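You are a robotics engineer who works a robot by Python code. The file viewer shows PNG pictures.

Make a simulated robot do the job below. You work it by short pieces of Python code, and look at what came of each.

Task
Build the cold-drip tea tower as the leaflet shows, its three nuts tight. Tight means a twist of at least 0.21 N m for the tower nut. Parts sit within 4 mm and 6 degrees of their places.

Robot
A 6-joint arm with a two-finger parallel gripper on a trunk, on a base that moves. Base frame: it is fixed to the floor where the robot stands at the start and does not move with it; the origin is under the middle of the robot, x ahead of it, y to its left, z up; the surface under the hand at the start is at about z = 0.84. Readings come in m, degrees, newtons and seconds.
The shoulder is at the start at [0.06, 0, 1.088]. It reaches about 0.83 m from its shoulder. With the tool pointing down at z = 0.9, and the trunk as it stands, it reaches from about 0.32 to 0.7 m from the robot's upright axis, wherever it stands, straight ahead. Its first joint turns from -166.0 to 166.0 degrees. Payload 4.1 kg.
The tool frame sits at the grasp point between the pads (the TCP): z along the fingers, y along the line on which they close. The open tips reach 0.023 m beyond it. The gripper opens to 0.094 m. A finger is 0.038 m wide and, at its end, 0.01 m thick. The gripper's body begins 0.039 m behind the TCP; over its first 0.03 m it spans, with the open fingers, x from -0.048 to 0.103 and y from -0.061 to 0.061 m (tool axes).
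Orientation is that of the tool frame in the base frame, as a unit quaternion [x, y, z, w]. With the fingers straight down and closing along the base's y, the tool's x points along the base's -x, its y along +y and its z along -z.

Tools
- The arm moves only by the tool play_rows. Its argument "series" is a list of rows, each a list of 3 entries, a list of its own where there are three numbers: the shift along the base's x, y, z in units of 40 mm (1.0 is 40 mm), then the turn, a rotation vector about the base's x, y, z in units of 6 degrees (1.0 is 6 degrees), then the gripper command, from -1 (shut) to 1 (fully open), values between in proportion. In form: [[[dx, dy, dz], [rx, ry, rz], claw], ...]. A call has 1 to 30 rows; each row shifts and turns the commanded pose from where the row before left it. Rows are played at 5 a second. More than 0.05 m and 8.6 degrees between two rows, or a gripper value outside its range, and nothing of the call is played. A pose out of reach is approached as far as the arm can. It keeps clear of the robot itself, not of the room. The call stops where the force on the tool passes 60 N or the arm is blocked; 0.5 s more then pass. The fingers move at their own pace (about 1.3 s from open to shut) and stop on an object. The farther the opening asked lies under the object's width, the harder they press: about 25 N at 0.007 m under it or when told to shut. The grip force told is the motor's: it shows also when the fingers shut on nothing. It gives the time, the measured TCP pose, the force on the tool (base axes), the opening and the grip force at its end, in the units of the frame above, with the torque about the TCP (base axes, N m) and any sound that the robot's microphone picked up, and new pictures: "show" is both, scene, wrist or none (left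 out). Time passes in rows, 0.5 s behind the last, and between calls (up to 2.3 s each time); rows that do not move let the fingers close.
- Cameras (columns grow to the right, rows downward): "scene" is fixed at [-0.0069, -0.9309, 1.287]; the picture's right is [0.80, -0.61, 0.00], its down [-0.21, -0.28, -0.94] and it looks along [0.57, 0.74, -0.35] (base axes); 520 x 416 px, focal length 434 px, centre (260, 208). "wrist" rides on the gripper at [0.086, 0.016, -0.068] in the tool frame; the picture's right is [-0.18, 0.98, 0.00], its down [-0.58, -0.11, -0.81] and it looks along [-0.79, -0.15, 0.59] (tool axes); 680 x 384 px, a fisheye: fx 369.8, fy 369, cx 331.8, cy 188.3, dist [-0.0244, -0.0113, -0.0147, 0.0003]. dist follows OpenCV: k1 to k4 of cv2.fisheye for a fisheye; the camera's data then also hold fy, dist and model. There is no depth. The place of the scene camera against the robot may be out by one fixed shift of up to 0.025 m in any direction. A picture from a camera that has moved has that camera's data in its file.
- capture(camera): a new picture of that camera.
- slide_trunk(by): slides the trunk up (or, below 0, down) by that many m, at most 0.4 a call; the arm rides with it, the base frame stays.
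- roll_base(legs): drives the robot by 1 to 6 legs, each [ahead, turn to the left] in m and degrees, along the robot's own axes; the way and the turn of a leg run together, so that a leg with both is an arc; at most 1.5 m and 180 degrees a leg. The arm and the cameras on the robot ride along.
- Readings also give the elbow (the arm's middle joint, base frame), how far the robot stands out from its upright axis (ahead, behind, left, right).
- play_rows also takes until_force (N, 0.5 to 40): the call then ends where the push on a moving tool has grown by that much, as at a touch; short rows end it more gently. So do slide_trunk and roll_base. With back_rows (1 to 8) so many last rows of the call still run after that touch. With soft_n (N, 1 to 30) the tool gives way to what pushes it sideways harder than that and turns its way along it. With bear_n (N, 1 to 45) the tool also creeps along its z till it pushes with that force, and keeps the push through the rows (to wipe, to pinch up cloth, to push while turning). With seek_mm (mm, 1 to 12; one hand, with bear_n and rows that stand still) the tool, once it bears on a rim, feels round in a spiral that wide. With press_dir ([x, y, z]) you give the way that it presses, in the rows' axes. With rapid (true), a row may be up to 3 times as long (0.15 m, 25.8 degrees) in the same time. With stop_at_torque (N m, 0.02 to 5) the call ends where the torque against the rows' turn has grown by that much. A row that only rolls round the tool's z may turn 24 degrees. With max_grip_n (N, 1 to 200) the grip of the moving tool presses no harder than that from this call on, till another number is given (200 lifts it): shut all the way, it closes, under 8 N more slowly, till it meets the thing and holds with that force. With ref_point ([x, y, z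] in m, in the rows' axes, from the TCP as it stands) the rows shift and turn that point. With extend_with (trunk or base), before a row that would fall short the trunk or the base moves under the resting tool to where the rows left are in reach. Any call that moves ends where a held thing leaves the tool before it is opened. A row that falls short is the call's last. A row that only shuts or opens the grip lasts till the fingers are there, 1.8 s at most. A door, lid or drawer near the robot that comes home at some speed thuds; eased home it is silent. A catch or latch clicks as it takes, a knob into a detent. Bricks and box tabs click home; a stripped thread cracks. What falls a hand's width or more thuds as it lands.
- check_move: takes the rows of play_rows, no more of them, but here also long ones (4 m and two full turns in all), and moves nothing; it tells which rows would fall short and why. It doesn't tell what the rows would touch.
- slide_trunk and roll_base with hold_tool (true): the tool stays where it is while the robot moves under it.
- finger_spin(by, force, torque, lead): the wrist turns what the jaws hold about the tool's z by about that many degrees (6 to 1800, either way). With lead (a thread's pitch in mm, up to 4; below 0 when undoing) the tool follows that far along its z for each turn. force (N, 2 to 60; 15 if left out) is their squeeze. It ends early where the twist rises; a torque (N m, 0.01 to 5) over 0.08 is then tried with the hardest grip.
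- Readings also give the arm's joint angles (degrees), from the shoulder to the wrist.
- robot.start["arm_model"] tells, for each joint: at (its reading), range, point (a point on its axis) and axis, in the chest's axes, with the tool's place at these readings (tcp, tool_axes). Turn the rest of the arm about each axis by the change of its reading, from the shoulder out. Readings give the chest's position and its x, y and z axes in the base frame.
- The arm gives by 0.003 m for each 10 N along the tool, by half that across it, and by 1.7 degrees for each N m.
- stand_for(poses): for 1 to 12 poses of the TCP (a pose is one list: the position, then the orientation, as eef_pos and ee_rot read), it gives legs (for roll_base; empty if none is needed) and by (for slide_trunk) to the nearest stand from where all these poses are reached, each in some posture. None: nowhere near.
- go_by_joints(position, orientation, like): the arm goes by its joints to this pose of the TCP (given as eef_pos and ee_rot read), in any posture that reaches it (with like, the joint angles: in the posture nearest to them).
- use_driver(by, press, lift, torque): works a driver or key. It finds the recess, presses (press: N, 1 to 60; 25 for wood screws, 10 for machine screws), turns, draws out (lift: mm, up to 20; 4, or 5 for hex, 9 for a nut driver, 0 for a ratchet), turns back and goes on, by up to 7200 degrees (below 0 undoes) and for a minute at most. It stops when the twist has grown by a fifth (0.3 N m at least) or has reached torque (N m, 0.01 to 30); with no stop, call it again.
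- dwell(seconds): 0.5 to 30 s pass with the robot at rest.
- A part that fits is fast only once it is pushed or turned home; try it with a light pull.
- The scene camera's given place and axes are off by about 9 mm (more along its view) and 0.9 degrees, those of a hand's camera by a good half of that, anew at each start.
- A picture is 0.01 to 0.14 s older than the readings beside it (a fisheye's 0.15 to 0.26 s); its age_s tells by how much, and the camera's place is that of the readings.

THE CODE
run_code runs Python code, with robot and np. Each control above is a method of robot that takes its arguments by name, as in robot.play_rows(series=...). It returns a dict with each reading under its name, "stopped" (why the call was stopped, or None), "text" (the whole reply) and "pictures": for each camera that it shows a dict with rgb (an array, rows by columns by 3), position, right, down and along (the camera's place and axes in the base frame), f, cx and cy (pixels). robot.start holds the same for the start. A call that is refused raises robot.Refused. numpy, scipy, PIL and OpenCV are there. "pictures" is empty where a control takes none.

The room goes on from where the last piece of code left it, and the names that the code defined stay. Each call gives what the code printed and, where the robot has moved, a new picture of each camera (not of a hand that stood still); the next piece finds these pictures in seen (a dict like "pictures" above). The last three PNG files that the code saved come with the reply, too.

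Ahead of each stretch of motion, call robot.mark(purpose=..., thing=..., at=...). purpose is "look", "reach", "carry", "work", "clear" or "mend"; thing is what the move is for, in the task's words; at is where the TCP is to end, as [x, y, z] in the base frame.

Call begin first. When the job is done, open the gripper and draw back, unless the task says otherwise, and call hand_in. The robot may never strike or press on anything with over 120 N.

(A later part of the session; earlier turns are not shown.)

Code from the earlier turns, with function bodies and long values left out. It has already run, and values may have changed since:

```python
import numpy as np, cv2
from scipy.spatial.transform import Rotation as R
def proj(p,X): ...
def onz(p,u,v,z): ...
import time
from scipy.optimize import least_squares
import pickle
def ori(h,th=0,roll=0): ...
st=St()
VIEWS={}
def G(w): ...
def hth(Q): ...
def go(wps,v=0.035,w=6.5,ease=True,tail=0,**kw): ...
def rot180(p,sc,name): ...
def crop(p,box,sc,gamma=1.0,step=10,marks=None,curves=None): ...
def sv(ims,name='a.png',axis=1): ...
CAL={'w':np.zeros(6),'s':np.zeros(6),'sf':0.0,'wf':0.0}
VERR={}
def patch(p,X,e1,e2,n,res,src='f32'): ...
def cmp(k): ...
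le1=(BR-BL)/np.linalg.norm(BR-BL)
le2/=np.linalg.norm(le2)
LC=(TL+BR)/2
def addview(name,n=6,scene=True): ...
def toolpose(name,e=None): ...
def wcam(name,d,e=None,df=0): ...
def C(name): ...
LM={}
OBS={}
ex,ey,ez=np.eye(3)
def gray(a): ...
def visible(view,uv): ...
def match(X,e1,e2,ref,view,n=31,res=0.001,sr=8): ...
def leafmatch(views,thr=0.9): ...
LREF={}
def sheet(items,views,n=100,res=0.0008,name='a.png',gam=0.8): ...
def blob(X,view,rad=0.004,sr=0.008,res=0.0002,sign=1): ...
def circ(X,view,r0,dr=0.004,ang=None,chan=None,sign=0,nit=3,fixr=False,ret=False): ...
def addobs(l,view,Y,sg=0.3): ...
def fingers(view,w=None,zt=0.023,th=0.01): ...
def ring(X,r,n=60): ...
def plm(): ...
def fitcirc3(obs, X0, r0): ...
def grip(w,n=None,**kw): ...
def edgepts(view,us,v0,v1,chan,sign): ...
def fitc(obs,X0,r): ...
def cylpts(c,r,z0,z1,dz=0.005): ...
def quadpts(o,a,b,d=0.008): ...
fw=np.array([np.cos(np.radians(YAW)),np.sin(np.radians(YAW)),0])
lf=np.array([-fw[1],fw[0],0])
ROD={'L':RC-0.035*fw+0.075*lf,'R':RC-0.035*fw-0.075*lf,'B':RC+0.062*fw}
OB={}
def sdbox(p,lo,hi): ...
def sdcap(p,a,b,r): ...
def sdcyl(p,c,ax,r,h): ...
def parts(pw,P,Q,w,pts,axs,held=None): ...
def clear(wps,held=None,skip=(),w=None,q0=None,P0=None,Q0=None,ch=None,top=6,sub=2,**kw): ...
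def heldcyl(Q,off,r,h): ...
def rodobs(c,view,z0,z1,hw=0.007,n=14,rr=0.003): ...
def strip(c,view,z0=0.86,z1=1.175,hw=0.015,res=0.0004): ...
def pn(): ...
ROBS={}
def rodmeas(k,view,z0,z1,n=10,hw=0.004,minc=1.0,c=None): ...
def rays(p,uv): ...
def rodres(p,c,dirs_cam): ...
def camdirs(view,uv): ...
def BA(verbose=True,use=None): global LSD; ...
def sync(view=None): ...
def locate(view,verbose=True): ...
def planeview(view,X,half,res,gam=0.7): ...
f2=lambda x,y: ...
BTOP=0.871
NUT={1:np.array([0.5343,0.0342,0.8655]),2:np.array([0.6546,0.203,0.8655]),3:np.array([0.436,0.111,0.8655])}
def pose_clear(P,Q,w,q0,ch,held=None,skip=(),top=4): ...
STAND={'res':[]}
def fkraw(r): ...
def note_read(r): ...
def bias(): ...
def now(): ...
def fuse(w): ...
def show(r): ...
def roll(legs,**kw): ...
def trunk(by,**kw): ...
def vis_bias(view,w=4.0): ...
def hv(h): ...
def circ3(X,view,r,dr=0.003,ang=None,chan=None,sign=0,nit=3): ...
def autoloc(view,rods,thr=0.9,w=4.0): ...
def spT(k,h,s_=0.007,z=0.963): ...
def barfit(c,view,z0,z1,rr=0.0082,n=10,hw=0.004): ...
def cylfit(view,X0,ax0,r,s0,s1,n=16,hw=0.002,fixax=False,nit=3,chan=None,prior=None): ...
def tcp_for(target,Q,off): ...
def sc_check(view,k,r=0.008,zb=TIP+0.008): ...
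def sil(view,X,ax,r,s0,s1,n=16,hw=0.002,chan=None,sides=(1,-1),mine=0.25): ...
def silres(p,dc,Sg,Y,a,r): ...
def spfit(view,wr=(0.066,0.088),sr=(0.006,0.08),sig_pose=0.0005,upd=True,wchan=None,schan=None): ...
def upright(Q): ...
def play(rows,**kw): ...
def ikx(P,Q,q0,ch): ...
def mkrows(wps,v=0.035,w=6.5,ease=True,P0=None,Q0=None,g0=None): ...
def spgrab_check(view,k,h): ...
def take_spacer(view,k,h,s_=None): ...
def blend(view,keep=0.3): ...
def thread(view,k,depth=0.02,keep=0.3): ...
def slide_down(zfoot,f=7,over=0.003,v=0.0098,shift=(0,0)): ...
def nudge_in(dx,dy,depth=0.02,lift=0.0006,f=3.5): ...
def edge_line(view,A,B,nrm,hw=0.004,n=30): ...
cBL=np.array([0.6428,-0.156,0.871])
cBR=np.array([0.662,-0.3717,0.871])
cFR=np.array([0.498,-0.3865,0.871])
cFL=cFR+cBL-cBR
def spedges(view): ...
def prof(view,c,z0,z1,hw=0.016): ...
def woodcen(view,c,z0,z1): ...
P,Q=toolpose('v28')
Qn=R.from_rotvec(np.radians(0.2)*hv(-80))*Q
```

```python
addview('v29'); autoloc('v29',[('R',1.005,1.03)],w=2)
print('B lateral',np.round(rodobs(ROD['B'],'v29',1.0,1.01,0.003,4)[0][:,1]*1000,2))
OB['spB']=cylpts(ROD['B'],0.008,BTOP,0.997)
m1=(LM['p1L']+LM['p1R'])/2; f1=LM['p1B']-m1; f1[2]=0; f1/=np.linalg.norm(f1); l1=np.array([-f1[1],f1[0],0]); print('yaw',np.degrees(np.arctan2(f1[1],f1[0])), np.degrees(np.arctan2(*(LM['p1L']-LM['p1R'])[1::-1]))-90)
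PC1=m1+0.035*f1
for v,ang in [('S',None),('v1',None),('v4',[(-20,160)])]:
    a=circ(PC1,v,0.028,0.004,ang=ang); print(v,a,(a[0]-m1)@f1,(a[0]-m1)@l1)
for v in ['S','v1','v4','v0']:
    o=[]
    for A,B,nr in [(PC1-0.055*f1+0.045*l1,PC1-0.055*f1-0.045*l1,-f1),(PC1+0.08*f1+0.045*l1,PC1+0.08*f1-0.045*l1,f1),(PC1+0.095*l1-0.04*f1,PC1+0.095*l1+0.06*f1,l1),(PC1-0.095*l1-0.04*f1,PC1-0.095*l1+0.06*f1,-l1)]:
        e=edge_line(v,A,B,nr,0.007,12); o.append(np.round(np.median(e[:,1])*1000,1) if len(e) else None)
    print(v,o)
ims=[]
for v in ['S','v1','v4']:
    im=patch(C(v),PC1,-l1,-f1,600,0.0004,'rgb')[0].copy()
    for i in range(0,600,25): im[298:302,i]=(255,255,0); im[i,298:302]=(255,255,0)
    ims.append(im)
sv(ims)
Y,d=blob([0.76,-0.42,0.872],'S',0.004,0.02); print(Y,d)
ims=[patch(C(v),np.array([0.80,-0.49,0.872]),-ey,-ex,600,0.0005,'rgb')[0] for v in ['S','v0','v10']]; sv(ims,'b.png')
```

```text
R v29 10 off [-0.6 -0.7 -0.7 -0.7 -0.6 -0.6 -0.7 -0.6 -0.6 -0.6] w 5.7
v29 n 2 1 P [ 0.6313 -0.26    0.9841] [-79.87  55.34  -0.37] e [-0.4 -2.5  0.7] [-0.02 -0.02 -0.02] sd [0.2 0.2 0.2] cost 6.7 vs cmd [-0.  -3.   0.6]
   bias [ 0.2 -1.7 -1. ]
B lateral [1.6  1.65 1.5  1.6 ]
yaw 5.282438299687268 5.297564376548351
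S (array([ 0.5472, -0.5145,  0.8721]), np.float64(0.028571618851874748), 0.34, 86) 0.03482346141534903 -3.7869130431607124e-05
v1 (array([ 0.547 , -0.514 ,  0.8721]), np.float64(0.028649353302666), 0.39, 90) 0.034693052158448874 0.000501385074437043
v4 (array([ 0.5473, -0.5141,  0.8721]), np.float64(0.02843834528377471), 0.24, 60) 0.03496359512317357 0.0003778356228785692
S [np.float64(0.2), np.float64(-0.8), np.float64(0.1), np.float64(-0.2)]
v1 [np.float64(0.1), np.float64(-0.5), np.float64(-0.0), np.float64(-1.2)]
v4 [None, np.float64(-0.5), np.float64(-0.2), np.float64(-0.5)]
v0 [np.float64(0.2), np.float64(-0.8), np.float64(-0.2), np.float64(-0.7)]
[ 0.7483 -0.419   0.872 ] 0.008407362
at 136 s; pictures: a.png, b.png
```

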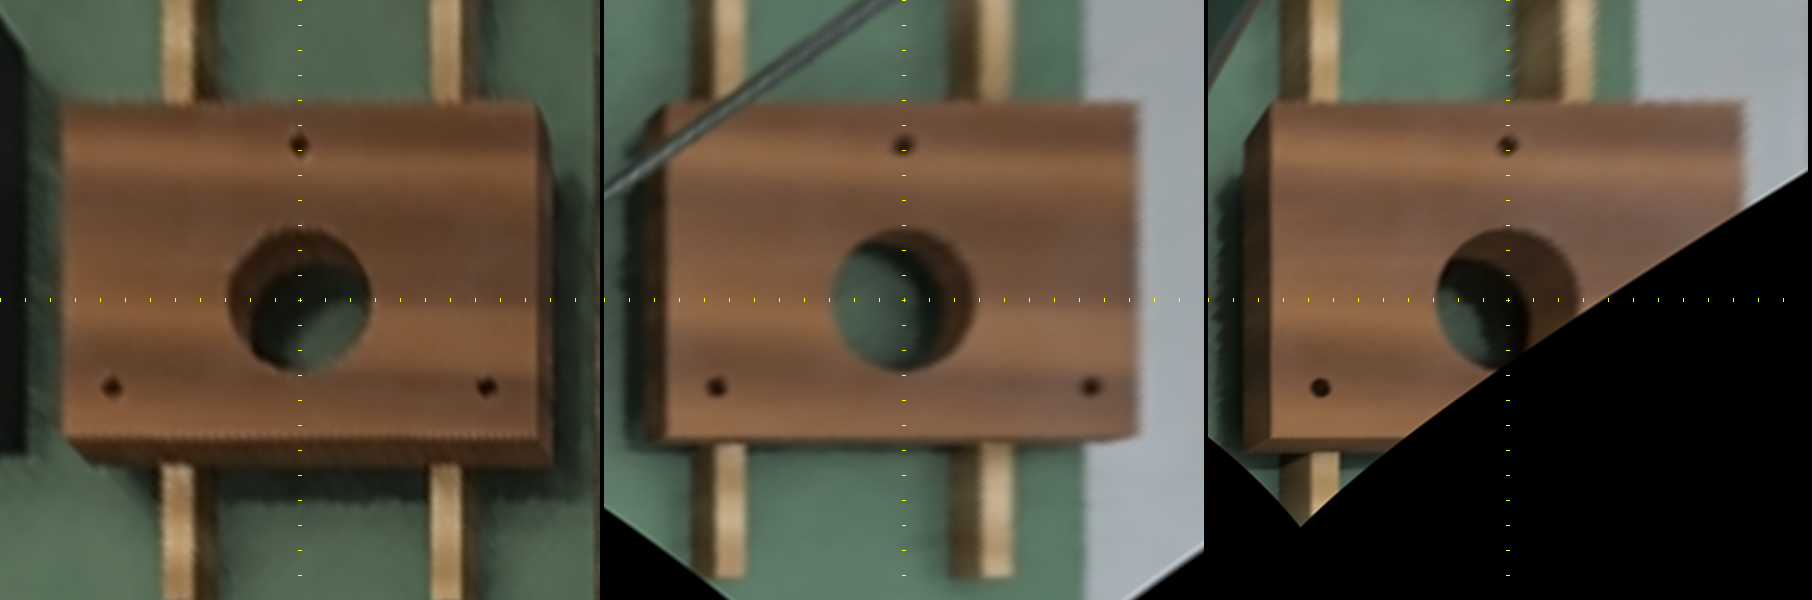

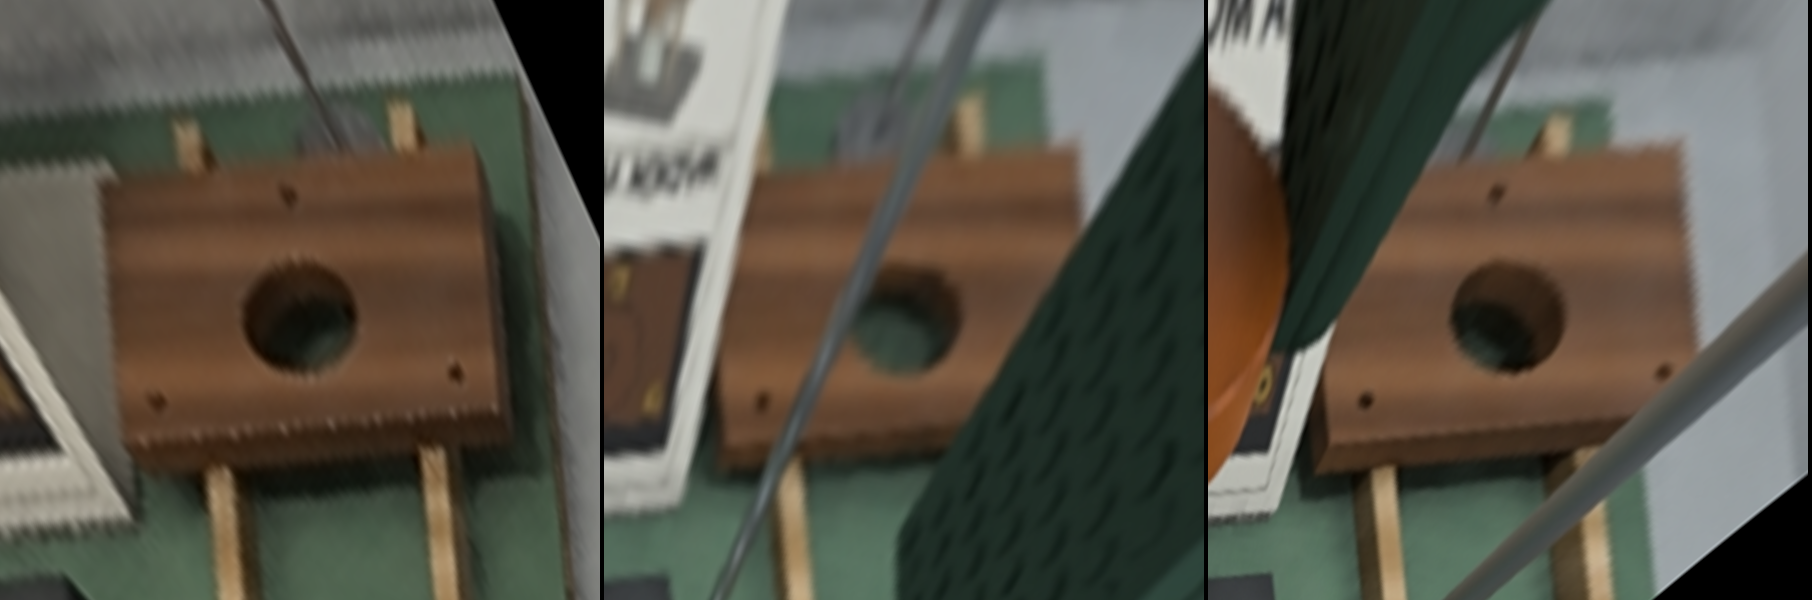

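```python
def basechk(v):
    o=[]
    for A,B,nr in [(cBR,cBR+(cBL-cBR)*0.3,fw),(cFL,cFL+(cBL-cFL)*0.25,lf),(cFL-[0,0,.022],(cFL+cFR)/2-[0,0,.022],fw),((cFL+cFR)/2-[0,0,.022],cFR-[0,0,.022],fw),(cFR-[0,0,.022],cBR-[0,0,.022],lf)]:
        e=edge_line(v,A+(B-A)*0.1,B-(B-A)*0.1,nr,0.008); o.append(float(np.round(np.mean(e[:,1])*1000,2)) if len(e) else None)
    print(v,o,'rodL',np.round(np.median(rodobs(ROD['L'],v,1.08,1.138,0.003,10)[0][:,1])*1000,2),'spR',woodcen(v,ROD['R'],0.88,0.90),'spL',woodcen(v,ROD['L'],0.965,0.99))
for v in ['S','S:v22','S:v25','S:v26','S:v27','S:v28','S:v29']: basechk(v)
print([ (l,np.round(proj(C('v29'),LM[l])-o[:2],1)) for (l,v),o in OBS.items() if v=='v29'])
sv([patch(C('v29'),LC,le1,le2,460,0.001,'rgb')[0],patch(C('v1'),LC,le1,le2,460,0.001,'rgb')[0]]); rot180(VIEWS['v29'],2,'b.png')
```

```text
S [2.83, 2.01, 3.22, 3.57, 3.74] rodL -0.02 spR 10.59 spL -7.77
S:v22 [2.98, 2.0, 3.23, 3.61, 3.79] rodL 0.03 spR 2.67 spL 0.11
S:v25 [3.02, 2.04, 3.19, 3.61, 3.79] rodL 0.0 spR 2.68 spL 0.1
S:v26 [2.97, 2.01, 3.18, 3.61, 3.78] rodL 0.03 spR 2.68 spL 0.1
S:v27 [2.98, 2.01, 3.19, 3.63, 3.79] rodL 0.03 spR 2.71 spL 0.06
S:v28 [3.01, 2.05, 3.2, 3.69, 3.72] rodL 0.0 spR 2.42 spL 0.11
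S:v29 [2.87, 2.04, 3.18, 3.67, 3.72] rodL -0.32 spR 2.58 spL 0.07
[('lf28', array([-0.1, -0.1])), ('lfb6', array([-0.2,  0.2]))]
at 136 s; pictures: a.png, b.png
```

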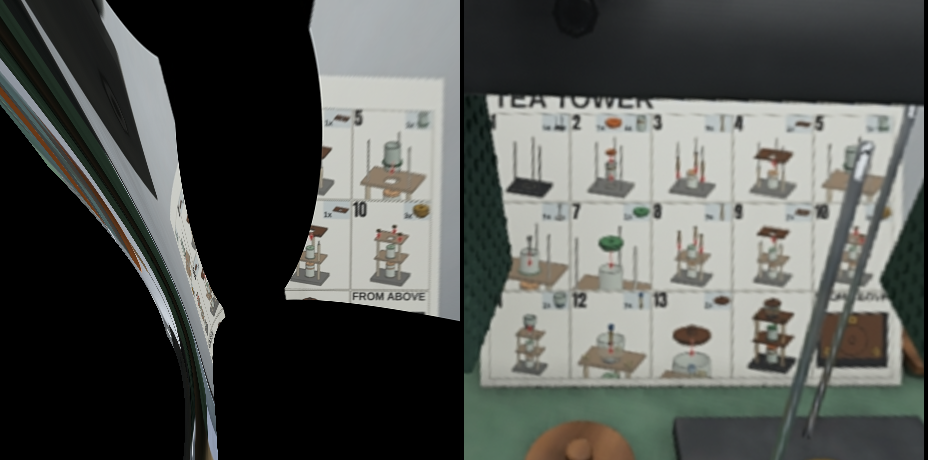

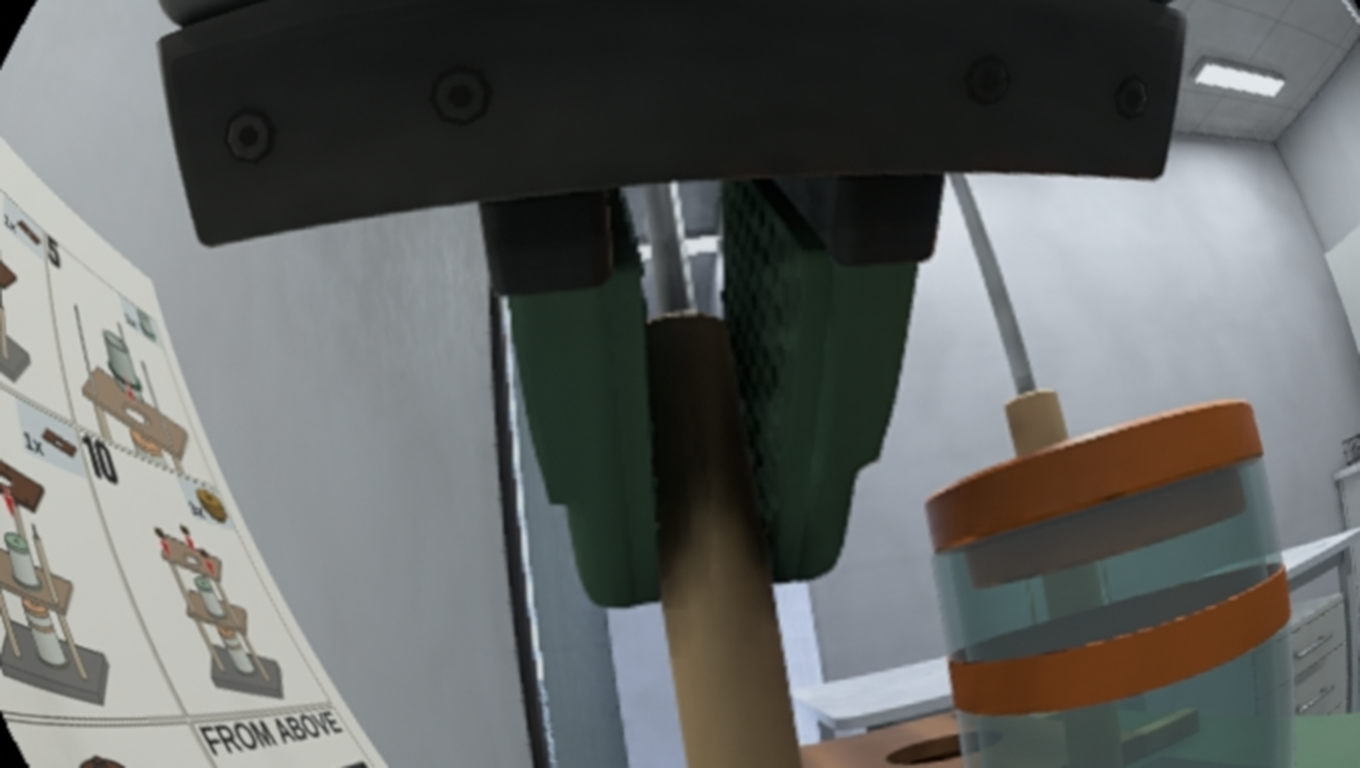

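```python
a,_=patch(C('v17'),LC,le1,le2,460,0.001); sv([patch(C(v),LC,le1,le2,460,0.001,'rgb')[0] for v in ['v17','v16','v12']])
for i,(u,v) in enumerate([(392,185),(392,150),(420,118),(390,245),(420,208),(355,208),(355,118),(375,292),(412,292),(392,268)]):
    l='lfc%d'%i; LM[l]=LC+le1*(u-229.5)*0.001+le2*(v-229.5)*0.001; LREF[l]='S'; OBS[(l,'S')]=(*proj(C('S'),LM[l]),0.2)
allv=['v0','v1','v2','v3','v4','v5','v6','v7','v10','v11','v12','v16','v17','v18','v20','v29','g_sp6','v8','v28']
leafmatch(allv,0.9)
print({v:sum(1 for (_,b) in OBS if b==v) for v in allv})
ROBS.pop(('L','v16'),None)
rodmeas('R','v28',1.11,1.137); rodmeas('R','v20',1.005,1.06); rodmeas('B','v20',0.975,1.0)
for k,o in OBS.items():
    if k[0].startswith('lf'): OBS[k]=(o[0],o[1],0.25)
pickle.dump((dict(CAL),dict(VERR),dict(LM),dict(ROD)),open('cal1.pkl','wb'))
t0=time.time(); BA(); print(time.time()-t0); plm()
```

```text
{'v0': 25, 'v1': 38, 'v2': 30, 'v3': 7, 'v4': 15, 'v5': 6, 'v6': 6, 'v7': 7, 'v10': 11, 'v11': 10, 'v12': 17, 'v16': 18, 'v17': 17, 'v18': 6, 'v20': 18, 'v29': 11, 'g_sp6': 14, 'v8': 0, 'v28': 0}
R v28 10 off [-0.5 -0.5 -0.5 -0.5 -0.5 -0.5 -0.5 -0.5 -0.5 -0.5] w 5.8
R v20 10 off [-0.8 -0.7 -0.8 -0.3 -0.3 -0.4 -0.5 -0.5 -0.8 -0.9] w 5.7
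B v20 10 off [-0.2 -0.2 -0.2 -0.2 -0.2 -0.3 -0.3 -0.3 -0.3 -0.3] w 5.7
w [-4.3 -1.8  7.4] [-0.09  0.38  0.09] sd [0.3 0.1 0.4] [0.04 0.05 0.03] s [7.7 2.9 7.5] [-0.04 -0.69  0.07] fing [0.0185 0.001  0.0223] cost 94.9
g_carafe 1 rms 0.09 e [-0.2  0.2 -0.1] [0.   0.01 0.01] [] []
g_sp6 14 rms 0.07 e [-0.5  0.1  0.1] [ 0.04 -0.04  0.05] [] []
v0 25 rms 0.07 e [ 0.6  0.4 -0. ] [ 0.01 -0.06  0.02] [] [('rodL', -0.07), ('rodR', 0.19), ('rodB', 0.14)]
v1 36 rms 0.1 e [-0.3  0.3  0.3] [-0.04 -0.04  0.05] [] [('rodL', -0.21), ('rodR', -0.15), ('rodB', 0.04)]
v10 11 rms 0.06 e [ 0.4 -0.2 -0.3] [-0.01  0.05  0.01] [] [('rodL', -0.05), ('rodR', -0.01), ('rodB', 0.01)]
v11 10 rms 0.26 e [ 0.2 -0.2 -0.1] [ 0.    0.   -0.01] [] [('rodL', -0.1), ('rodR', -0.04), ('rodB', 0.1)]
v12 17 rms 0.06 e [-0.3 -0.1  0.1] [ 0.02 -0.03  0.03] [] []
v16 18 rms 0.05 e [ 0.2  0.1 -0.2] [ 0.01  0.01 -0.03] [] [('rodB', -0.01)]
v17 17 rms 0.11 e [0.3 0.2 0.2] [-0.05  0.01  0.02] [] [('rodB', -0.15)]
v18 6 rms 0.09 e [ 0.1 -0.7 -0.3] [ 0.01  0.03 -0.08] [] []
v2 30 rms 0.1 e [-0.2  0.3  0.1] [-0.02  0.01  0.06] [] [('rodL', 0.04), ('rodB', -0.21)]
v20 18 rms 0.11 e [ 0.1 -0.   0.1] [-0.02 -0.01 -0.  ] [] [('rodR', 0.16), ('rodB', 0.03)]
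v28 0 rms  e [-0.  0.  0.] [ 0.  0. -0.] [] [('rodR', -0.0)]
v29 11 rms 0.07 e [-0.1 -0.5  0.2] [-0.01 -0.   -0.03] [] [('rodR', 0.0)]
v3 6 rms 0.05 e [ 0.3 -0.2 -0.3] [ 0.01  0.04 -0.03] [] []
v4 15 rms 0.08 e [-0.4  0.3 -0.1] [ 0.05  0.05 -0.03] [] [('rodL', 0.25), ('rodR', -0.05), ('rodB', -0.09)]
v5 6 rms 0.16 e [-0.4  0.3 -0.2] [ 0.1   0.05 -0.02] [] [('rodL', -0.02), ('rodR', -0.07), ('rodB', 0.09)]
v6 6 rms 0.13 e [ 0.4 -0.2  0.2] [ 0.02 -0.   -0.05] [] [('rodL', 0.02), ('rodR', -0.01), ('rodB', -0.1)]
v7 7 rms 0.09 e [-0.3 -0.1  0.4] [-0.03  0.01 -0.  ] [] [('rodL', 0.02), ('rodR', 0.07), ('rodB', -0.06)]
S 46 rms 0.08 e   [] [('rodL', 0.0)]
18.512173414230347
green [0.6824 0.1078 0.8663] [1.  0.7 0.7]
orange [0.7643 0.2478 0.865 ] [1.3 1.2 1. ]
sp6 [ 0.4127 -0.0908  0.9743] [0.5 0.5 0.7]
sp5 [ 0.4071 -0.0316  0.9747] [1.2 1.6 1.9]
sp4 [0.4017 0.028  0.9743] [0.4 0.6 0.6]
sp3 [0.3959 0.0875 0.9743] [0.5 0.8 0.6]
sp2 [0.3848 0.1607 0.975 ] [0. 0. 0.]
p1L [ 0.5065 -0.4429  0.8709] [0.5 0.5 0.6]
p1R [ 0.5204 -0.5921  0.8709] [0.6 0.7 0.6]
p1B [ 0.6101 -0.5086  0.8709] [0.6 0.7 0.6]
ring [ 0.5704 -0.2711  0.8756] [0.7 0.3 0.7]
rodL [ 0.5287 -0.1997  1.    ] [0.3 0.2 1. ]
rodR [ 0.5427 -0.3488  1.    ] [0.3 0.2 1. ]
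rodB [ 0.6321 -0.2654  1.    ] [0.3 0.2 1. ]
at 136 s; pictures: a.png
```

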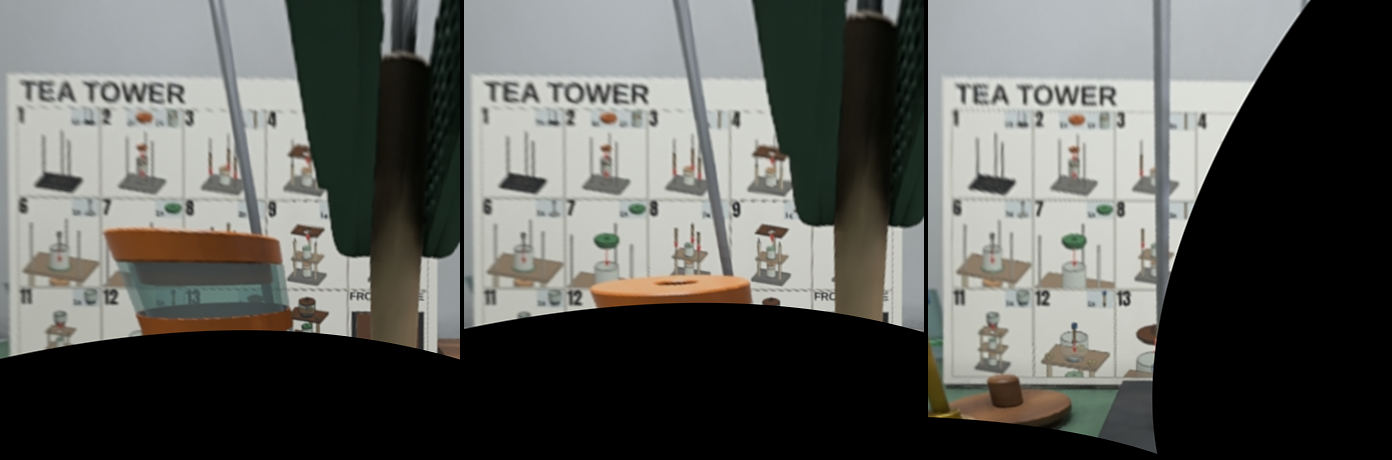

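```python
dM=np.array([0.0005,0.0006,0]); MAT=0.848; BTOP=0.870; TIP=1.155; CC=np.array([0.5705,-0.2706,0])
SP={3:LM['sp3']*[1,1,0]}; stp=(LM['sp3']-LM['sp6'])*[1,1,0]/3; SP[2]=SP[3]+stp; SP[1]=SP[3]+2*stp
for k in NUT: NUT[k]=NUT[k]+dM-[0,0,0.001]
for k,c in ROD.items(): OB['rod'+k]=cylpts(c,0.003,BTOP,TIP,0.003); OB['sp'+k]=cylpts(c,0.008,BTOP,0.996)
OB['carafe']=cylpts(CC,0.030,BTOP,0.9646)
STAND['res']=[x for x in STAND['res'] if x[1]==1.0]
for v in ['v10','v11','v12','g_sp6','v16','v17','v20','v29']: STAND['res'].append((toolpose(v)[0]-VIEWS[v]['fk'],3.0))
print(bias())
def plate_frame(L,Rr,B):
    m=(L+Rr)/2; l=(L-Rr); l/=np.linalg.norm(l); f=B-m; f-=l*(f@l); f/=np.linalg.norm(f); return m+0.035*f,f,l
PC1,f1,l1=plate_frame(LM['p1L'],LM['p1R'],LM['p1B']); TC0,fT,lT=plate_frame(ROD['L'],ROD['R'],ROD['B']); print(PC1,np.degrees(np.arctan2(f1[1],f1[0])),TC0,np.degrees(np.arctan2(fT[1],fT[0])))
OB['plate2']=quadpts(np.array([0.791,-0.49,0.871])-0.055*fw-0.095*lf,0.135*fw,0.19*lf)
st.P,st.Q=(st.P+now()[0])/2,R.concatenate([st.Q,now()[1]]).mean()
TG=PC1-0.0383*f1; TG[2]=0.8775; hP=95.3
wp=[(st.P-0.045*hv(-80)+[0,0,0.004],None,G(0.026)),((0.60,-0.15,1.04),ori(-68,46),G(0.035)),((0.50,-0.085,1.09),ori(-35,28),G(0.056)),((0.425,-0.18,1.09),ori(5,12)),((0.43,-0.36,1.05),ori(55,3)),((0.495,-0.50,0.975),ori(90,0)),(TG+[0,0,0.045],ori(hP,0))]
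qe=clear(wp,g0=G(0.026),w=None,v=0.035,skip=['base'],top=9)
clear([(TG,None)],P0=TG+[0,0,0.045],Q0=ori(hP,0),q0=qe,w=0.056)
rows=mkrows(wp,g0=G(0.026),w=7.8)[0]; print(len(rows)); print(robot.check_move(series=rows[:30])['text'])
```

```text
[ 0.0001 -0.0015 -0.001 ]
[ 0.5483 -0.5143  0.8709] 5.355033288151027 [ 0.5705 -0.271   0.    ] 5.385399237573355
35 rows; ik err 0 q end [  53.8   72.6    0.    31.7   -0.    75.7 -149.1] max dq [ 5.3  7.5  0.  10.5  9.4  3.9 16. ] min [   3.5  -10.9    0.    31.7  -77.8   33.4 -149.1] max [ 54.   72.6   0.  132.5  10.1  75.7 125.6]
   [('fing', 'spB', 4, 1), ('fing', 'carafe', 4, 0), ('fing', 'rodB', 9, 1), ('body', 'rodB', 10, 0), ('rail', 'rodB', 26, 0), ('body', 'carafe', 30, 0), ('body', 'spB', 32, 0), ('rail', 'spB', 32, 0), ('rail', 'carafe', 37, 0)]
6 rows; ik err 0 q end [  53.8   77.1    0.    30.8   -0.    72.2 -149.1] max dq [0.  1.4 0.  0.3 0.  1.1 0. ] min [  53.8   72.6    0.    30.8   -0.    72.2 -149.1] max [  53.8   77.1    0.    31.7   -0.    75.7 -149.1]
   [('fore', 'rodR', 81, 3), ('body', 'base', 94, 6), ('wrist', 'rodR', 104, 6), ('fore', 'spR', 107, 6), ('wrist', 'spR', 108, 6), ('fing', 'base', 110, 3)]
31
every row is in reach
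at 136 s; pictures: scene, wrist
```

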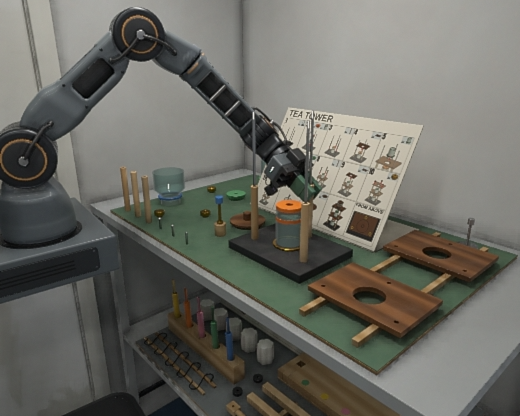

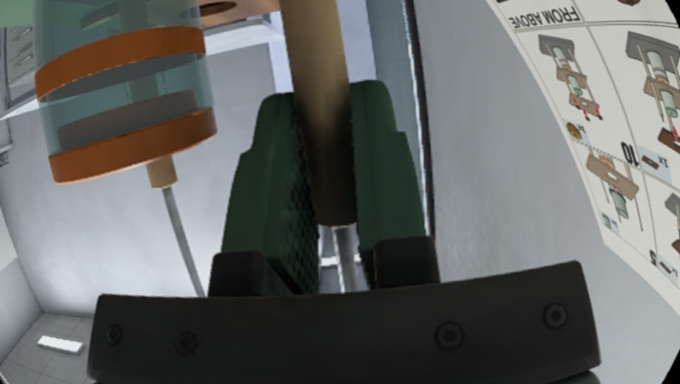

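```python
robot.mark(purpose='clear',thing='spacer',at=list(wp[0][0]))
st.g=G(0.026)
play([[[0,0,0],[0,0,0],G(0.026)]]+mkrows(wp[:1],v=0.02,ease=([0.4],[0.6]))[0])
robot.mark(purpose='reach',thing='shelf',at=list(TG))
rows=mkrows(wp[1:],w=7.9,ease=([0.5],[0.7,0.42,0.2,0.07]))[0]; print(len(rows))
play(rows); pn(); addview('v30',8); rot180(VIEWS['v30'],2,'a.png')
```

```text
t 138.4 stop None P [0.6234, -0.2135, 0.9885] err mm [-0.4 -0.5  1. ] hth [-79.84  55.32  -0.38] F [-0.8, 0.3, -0.6] M [0.01, -0.03, 0.0] w 0.0262 gf 0.1 q [8.5, 37.8, 0.0, 99.8, -76.2, 53.4, 126.8] chest [0.0697, 0.0018, 1.0887]
   > joints allow a turn about the tool's z of: [40.0, -300.0]
29
t 144.5 stop None P [0.5113, -0.5178, 0.9219] err mm [ 1.1  0.  -0.6] hth [95.11  0.09  0.24] F [-1.1, 0.9, -0.2] M [0.02, -0.01, 0.0] w 0.0559 gf 0.1 q [53.7, 72.4, 0.0, 31.9, -0.1, 75.9, -148.8] chest [0.0696, 0.0017, 1.0887]
   > joints allow a turn about the tool's z of: [320.0, -20.0]
   now [ 0.5106 -0.5182  0.9223] [95.12  0.11  0.21] d mm [ 0.4 -0.4 -0.2]
at 145 s; pictures: scene, wrist, a.png
```

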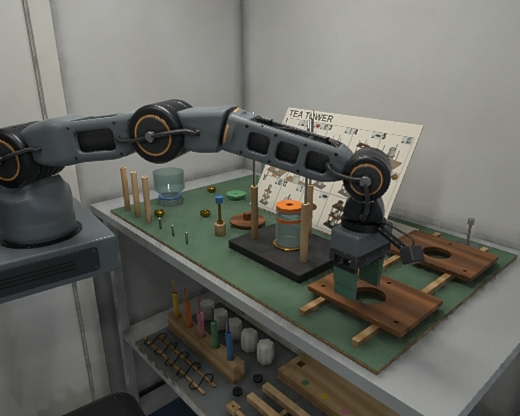

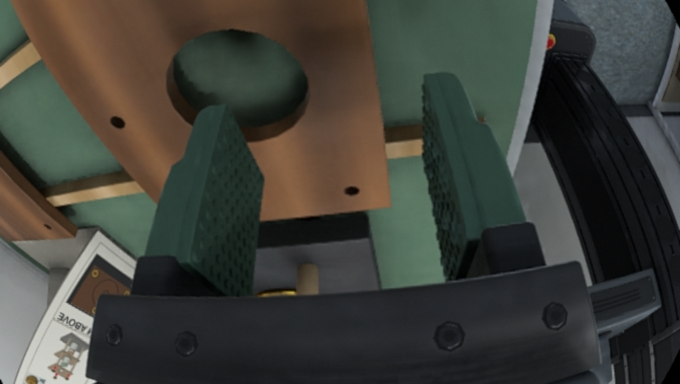

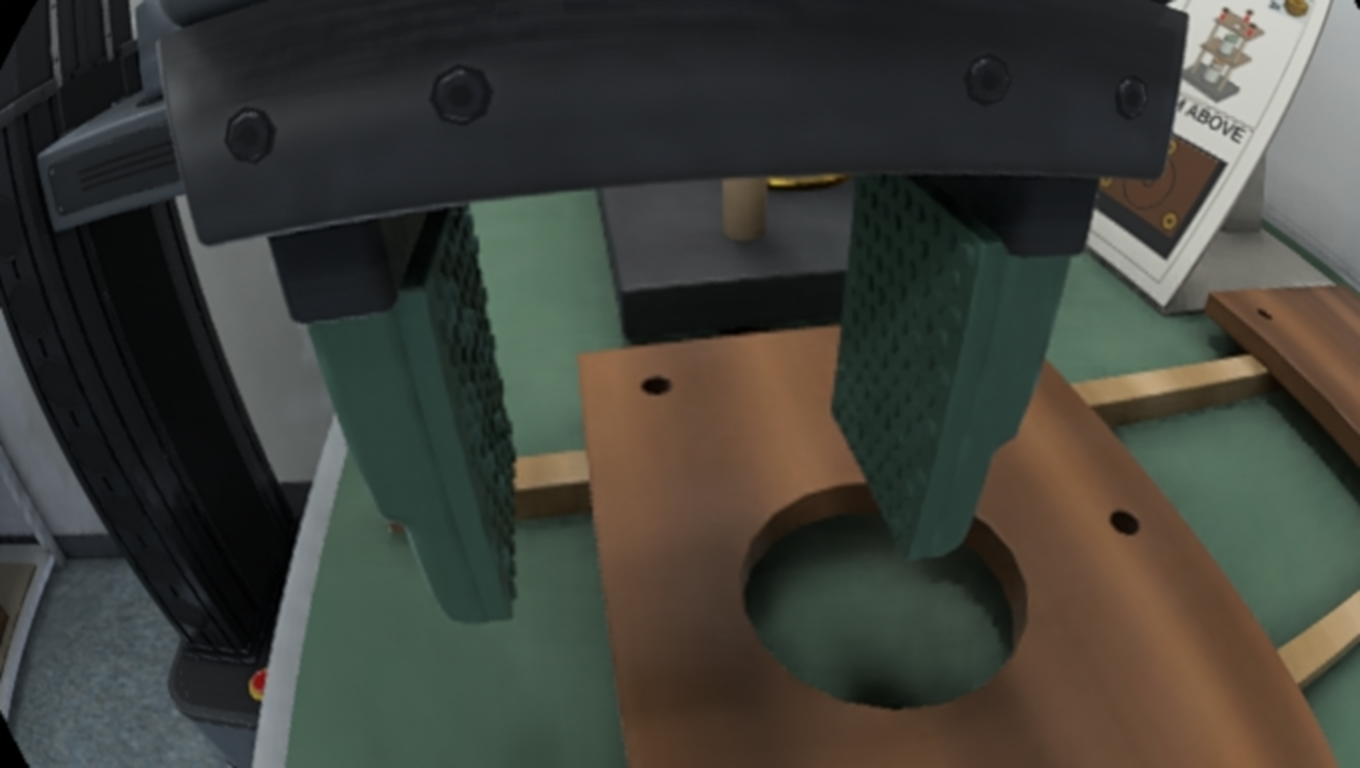

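```python
v='v30'; leafmatch([v],0.9)
for l in ['p1L','p1B']:
    a=circ(LM[l],v,0.0038,0.002,chan=(1,1,1),sign=1); print(l,a,np.round((a[0]-LM[l])*1000,1)); addobs(l,v,a[0],0.3)
a=circ(PC1,v,0.0285,0.003,ang=[(-170,20),(110,190)]); print(a,np.round((a[0]-PC1)*1000,1))
locate(v); vis_bias(v,3)
a=circ(PC1,v,0.0285,0.003,ang=[(-170,20),(110,190)]); print(a,np.round((a[0]-PC1)*1000,1))
print('thickness',[ (dz,circ(PC1-[0,0,dz],v,0.0285,0.003,ang=[(70,125)],fixr=True)[0]-PC1) for dz in (0.010,)])
for z in (0.25,0.3,0.35): print(z,[np.round(onz(C(v),*f2(x,y),z)[:2],3) for x,y in [(190,648),(172,680),(172,700),(190,715),(215,724),(255,726)]])
```

```text
p1L (array([ 0.5069, -0.4457,  0.8709]), np.float64(0.003819014201401142), 0.19, 90) [ 0.4 -2.8  0. ]
p1B (array([ 0.61  , -0.5103,  0.8709]), np.float64(0.00385554800060034), 0.12, 90) [-0.1 -1.8  0. ]
(array([ 0.5486, -0.5161,  0.8709]), np.float64(0.0288439637902171), 0.11, 91) [ 0.3 -1.8  0. ]
v30 n 6 0 P [ 0.5102 -0.5169  0.9227] [95.2   0.14  0.23] e [-0.4  1.3  0.7] [0.03 0.02 0.09] sd [0.2 0.2 0.2] cost 6.3 vs cmd [0.1 1.  0.2]
   bias [ 0.2 -1.5 -1. ]
(array([ 0.5485, -0.5142,  0.8709]), np.float64(0.029019796677719152), 0.12, 91) [0.2 0.1 0. ]
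thickness [(0.01, array([ 0.0002,  0.0009, -0.01  ]))]
0.25 [array([-0.153, -0.122]), array([-0.166, -0.179]), array([-0.154, -0.212]), array([-0.114, -0.23 ]), array([-0.068, -0.236]), array([-0.005, -0.23 ])]
0.3 [array([-0.108, -0.154]), array([-0.12 , -0.208]), array([-0.109, -0.238]), array([-0.072, -0.255]), array([-0.029, -0.261]), array([ 0.03 , -0.255])]
0.35 [array([-0.063, -0.187]), array([-0.075, -0.237]), array([-0.065, -0.265]), array([-0.03, -0.28]), array([ 0.01 , -0.286]), array([ 0.065, -0.28 ])]
at 145 s; pictures: none, as the robot has not moved
```

```python
blend('v30',0.5)
go([(TG,ori(95.35,0))],v=0.015); pn(); addview('v31')
def plate_meas(view,PC,f,l,z=None):
    L=PC-0.035*f+0.075*l; B=PC+0.062*f
    a=circ(L,view,0.0038,0.002,chan=(1,1,1),sign=1); b=circ(B,view,0.0038,0.002,chan=(1,1,1),sign=1)
    e=edge_line(view,PC-0.055*f+0.03*l,PC-0.055*f+0.09*l,-f,0.003,8)
    P,Q=toolpose(view); print('L',np.round((a[0]-L)*1000,1),a[2:],'B',np.round((b[0]-B)*1000,1),b[2:],'edge',np.round(e[:,1]*1000,1))
    return a[0],b[0]
L_,B_=plate_meas('v31',PC1,f1,l1); P,Q=toolpose('v31'); c=(L_+0.035*f1-0.075*l1+B_-0.062*f1)/2; print('TCP rel centre',(P-c)@f1,(P-c)@l1,P[2]-c[2])
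```

```text
t 146.1 stop None P [0.5114, -0.519, 0.8776] err mm [ 1.2 -1.2  0.1] hth [95.11 -0.08 -0.08] F [0.4, -0.7, -0.2] M [0.04, 0.0, 0.01] w 0.0559 gf 0.1 q [53.7, 76.6, 0.0, 31.6, 0.1, 71.6, -148.8] chest [0.0695, 0.0018, 1.0887]
   > joints allow a turn about the tool's z of: [320.0, -20.0]
   now [ 0.5112 -0.5186  0.8772] [95.09 -0.1  -0.13] d mm [ 1.  -0.8 -0.3]
L [ 0.9 -0.5  0. ] (0.12, 90) B [1.6 1.5 0. ] (0.14, 90) edge [-0.7 -0.9 -0.8 -0.9 -0.8 -0.9 -0.9 -0.8]
TCP rel centre -0.03882121123515973 -0.0008299893823592205 0.006218129509792836
at 146 s; pictures: scene, wrist
```

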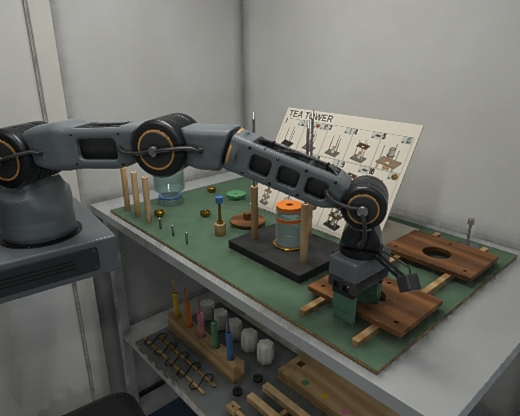

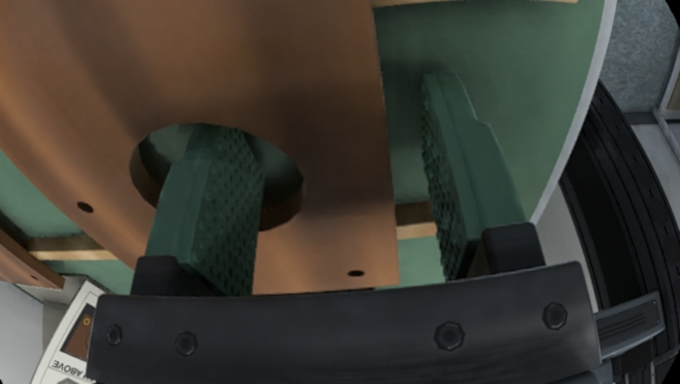

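```python
grip(0.0,200); addview('g_pl1',8); L_,B_=plate_meas('g_pl1',PC1,f1,l1)
robot.mark(purpose='carry',thing='shelf',at=list(TC0-0.0383*fT+[0,0,1.012]))
go([(st.P+[-0.002,0.002,0.03],None)],v=0.015,ease=([0.3,0.6],[0.6,0.3]),tail=2); pn(); addview('v32',8)
sv([crop(C('g_pl1'),(40,100,440,300),3,0.8),crop(C('v32'),(40,100,440,300),3,0.8)],axis=0); sv(crop(C('S:v32'),(295,220,460,350),7,0.8),'b.png')
```

```text
t 147.3 stop None P [0.5109, -0.5188, 0.8773] err mm [ 0.7 -1.  -0.2] hth [95.11 -0.08 -0.08] F [-1.4, 1.1, 2.1] M [-0.17, 0.09, -0.13] w 0.0257 gf 24.9 q [53.7, 76.4, 0.0, 32.0, 0.1, 71.4, -148.9] chest [0.0695, 0.0018, 1.0887]
   > mean force: [-0.13, 0.17, 0.17]
   > joints allow a turn about the tool's z of: [320.0, -20.0]
L [4.1 1.  0. ] (0.13, 90) B [0.2 0.4 0. ] (0.43, 71) edge [1.6 1.3 2.2 2.3 1.3 1.5 1.3 1.2]
t 148.8 stop None P [0.5074, -0.5169, 0.9071] err mm [-0.8 -1.1 -0.4] hth [95.11 -0.08 -0.08] F [0.2, -0.1, -2.2] M [0.0, 0.04, 0.01] w 0.0257 gf 24.4 q [53.8, 71.5, 0.0, 36.1, 0.0, 72.3, -148.9] chest [0.0697, 0.0016, 1.0887]
   > mean force: [0.44, -0.05, -1.44]
   > joints allow a turn about the tool's z of: [320.0, -20.0]
   now [ 0.5076 -0.5164  0.9078] [95.1  -0.09 -0.07] d mm [-0.5 -0.5  0.3]
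at 149 s; pictures: scene, wrist, a.png, b.png
```

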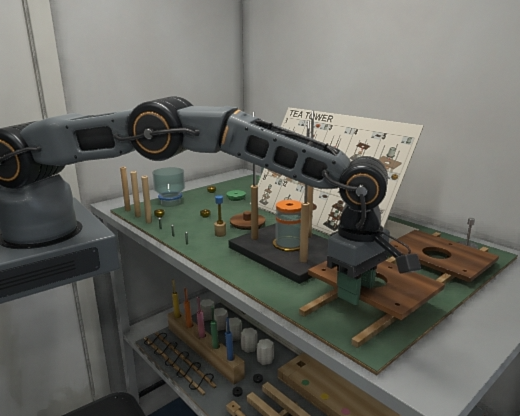

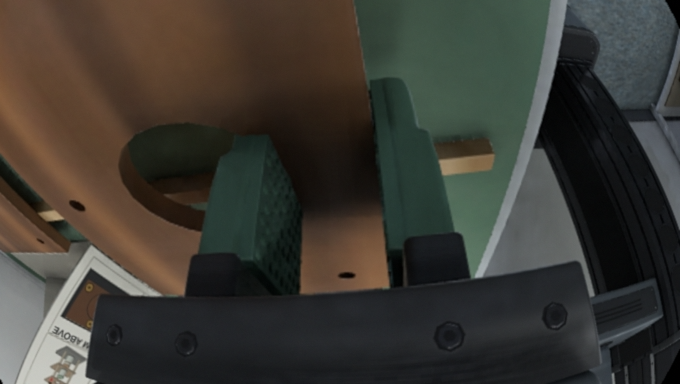

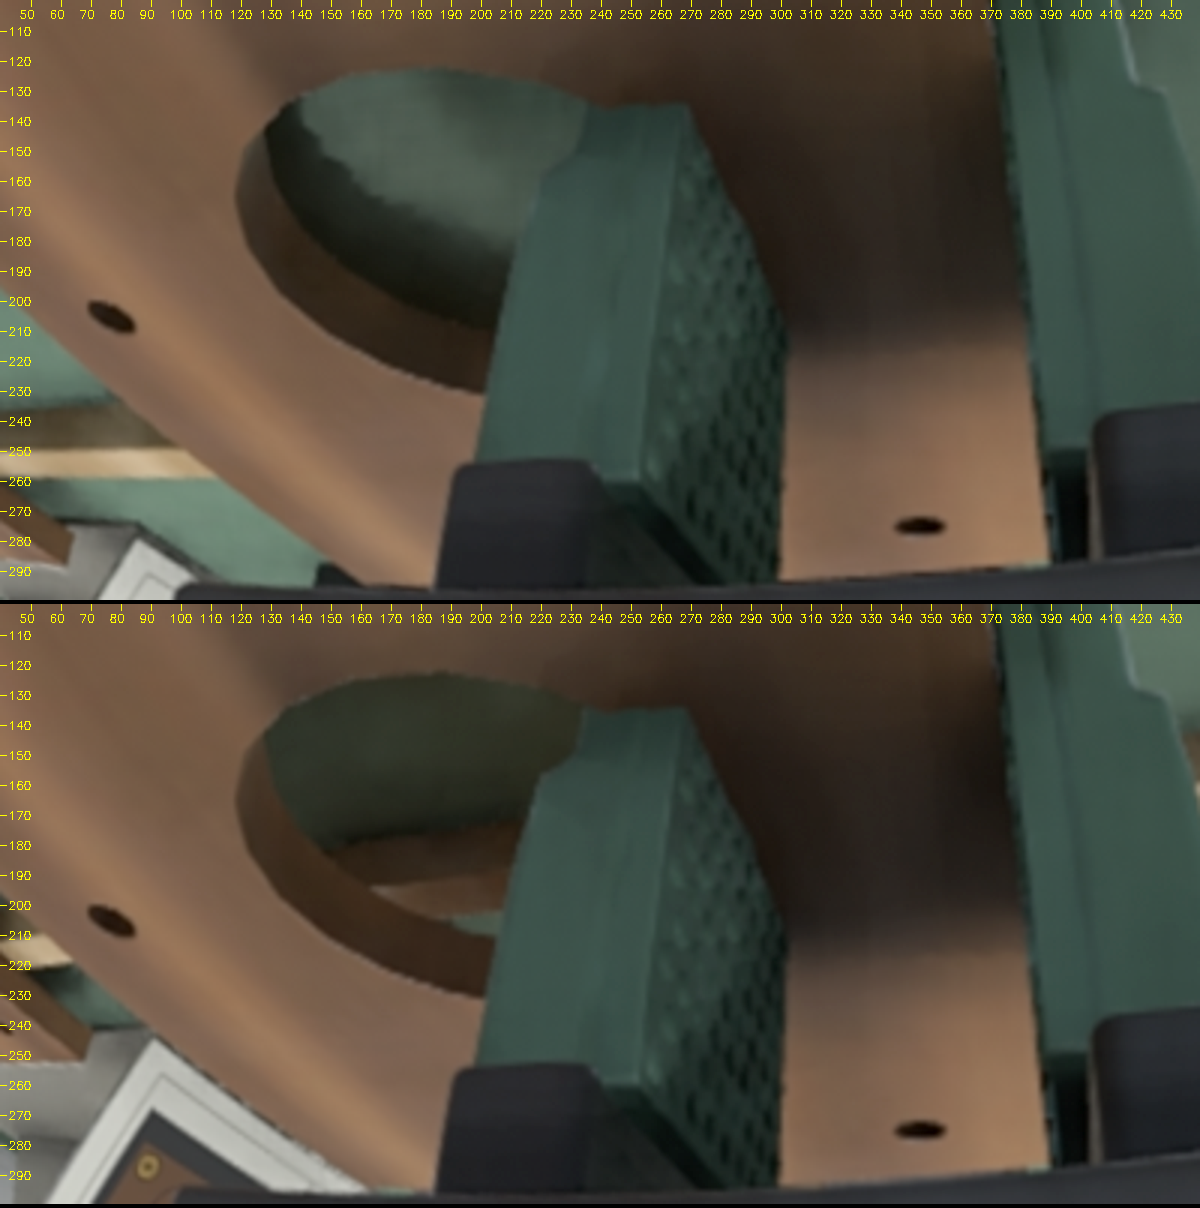

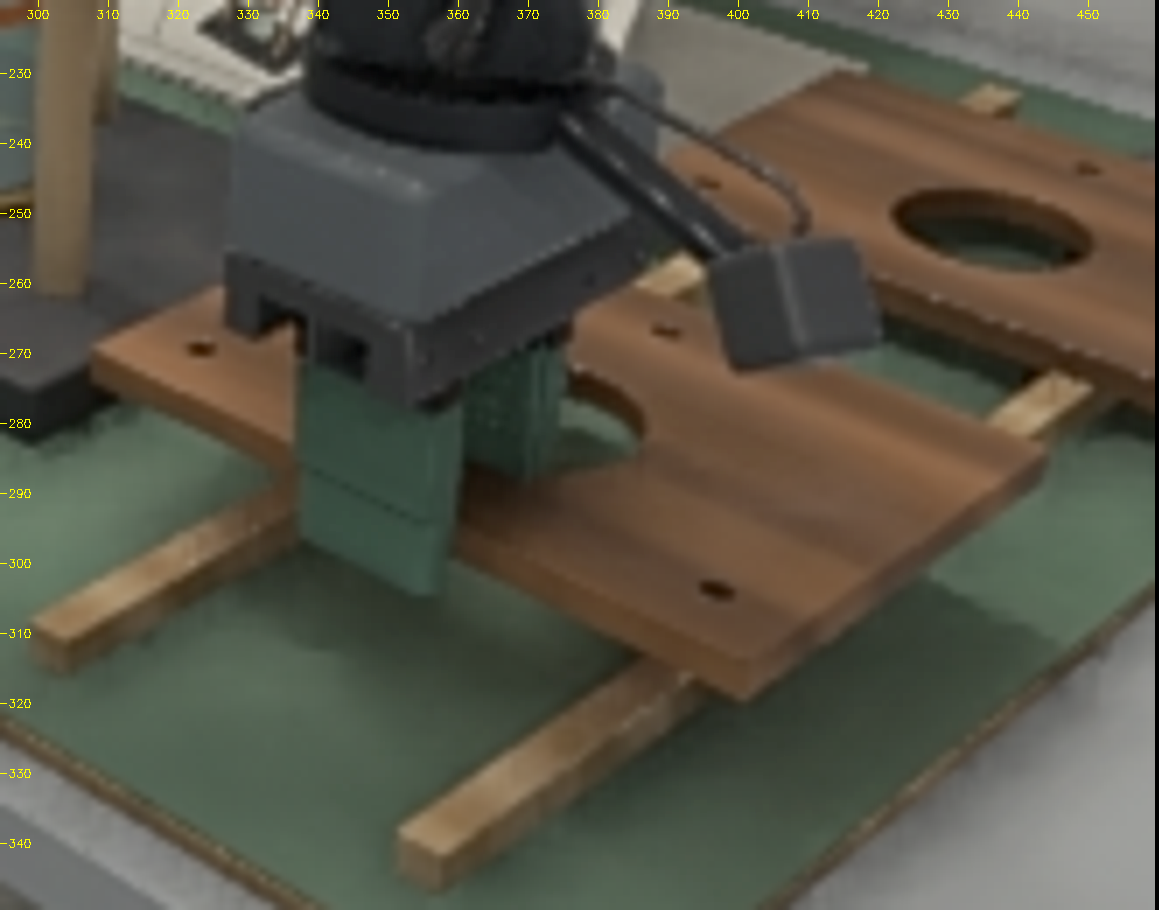

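```python
PH={'L':np.array([-0.035,0.075,0]),'R':np.array([-0.035,-0.075,0]),'B':np.array([0.062,0,0])}
def plate_world(view,H):
    P,Q=toolpose(view); return P+Q.apply(H['t']),Q*H['R']
def platefit(view,H,sholes='',sig_pose=0.0005,sz=0.0005,stilt=0.004,wholes='LB',cang=[(-75,60),(-135,-75)],verbose=True):
    P,Q=toolpose(view); pw=C(view); ps=C('S:'+view)
    for it in range(2):
        c,Rp=plate_world(view,H); obs=[]
        for k in wholes:
            X=c+Rp.apply(PH[k]); Y,d=blob(X,view,0.0038,0.005) if it==0 else (X,0); a=circ(Y,view,0.0038,0.0015,chan=(1,1,1),sign=1); obs.append((pw,k,proj(pw,a[0]),0.2,0))
        for k in sholes:
            X=c+Rp.apply(PH[k]); Y,d=blob(X,'S:'+view,0.0042,0.005); obs.append((ps,k,proj(ps,Y),0.3,1))
        _,_,Pe=circ(c,view,0.0288,0.003 if it==0 else 0.0015,ang=cang,nit=1,fixr=True,ret=True); De=Pe-pw['position']
        def un(x): return c+x[:3],R.from_rotvec(x[3:6])*Rp
        t0=Q.inv().apply(c-P)
        def f(x):
            cc,RR=un(x); out=[]
            for p,k,uv,sg,sc in obs: out.append((proj(p,cc+RR.apply(PH[k])+sc*x[6:9])-uv)/sg)
            n=RR.apply(ez); E=pw['position']+De*(((cc-pw['position'])@n)/(De@n))[:,None]; out.append((np.linalg.norm(E-cc,axis=1)-0.0288-x[9])/0.0005)
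            Ht=Q.inv().apply(cc-P); Hr=(Q.inv()*RR*H['R0'].inv()).as_rotvec()
            out+=[[(Ht[2]-H['z0'])/sz,x[9]/0.0003],Hr[:2]/stilt,x[6:9]/sig_pose]
            return np.concatenate(out)
        sol=least_squares(f,np.zeros(10),x_scale=0.001,loss='soft_l1',f_scale=2); cc,RR=un(sol.x); H['t']=Q.inv().apply(cc-P); H['R']=Q.inv()*RR
    if verbose: print('in hand t',np.round(H['t']*1000,2),'rot',np.round(np.degrees((H['R']*H['R0'].inv()).as_rotvec()),2),'pose',np.round(sol.x[6:9]*1000,2),'dr',round(sol.x[9]*1000,2),'cost',round(sol.cost,1),'res',np.round(sol.fun[:2*len(obs)],1),'world ypr',np.round(RR.as_euler('zyx',degrees=True),2))
    return cc,RR
P,Q=toolpose('g_pl1'); HP={'t':Q.inv().apply(PC1+0.0035*f1-P),'R':Q.inv()*R.from_euler('z',5.35,degrees=True)}; HP['R0']=HP['R']; HP['z0']=HP['t'][2]
print(platefit('g_pl1',HP,'LR')[0]); print(platefit('v32',HP,'LRB')[0])
```

```text
in hand t [  0.04 -42.26   5.86] rot [ 0.05 -0.13  0.13] pose [-0.18  0.09 -0.2 ] dr 0.16 cost 5.8 res [-0.  -0.3 -0.1 -0.3 -0.3 -0.1  0.6 -0.3] world ypr [ 5.22 -0.04  0.13]
[ 0.5527 -0.5142  0.8712]
in hand t [  0.05 -42.19   5.75] rot [-0.02 -0.02  0.16] pose [-0.07  0.23  0.1 ] dr 0.1 cost 7.5 res [-0.2 -0.1 -0.  -0.1 -0.2  0.3  0.8 -0.  -0.3  0. ] world ypr [5.16 0.09 0.03]
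[ 0.5495 -0.5124  0.902 ]
at 149 s; pictures: none, as the robot has not moved
```

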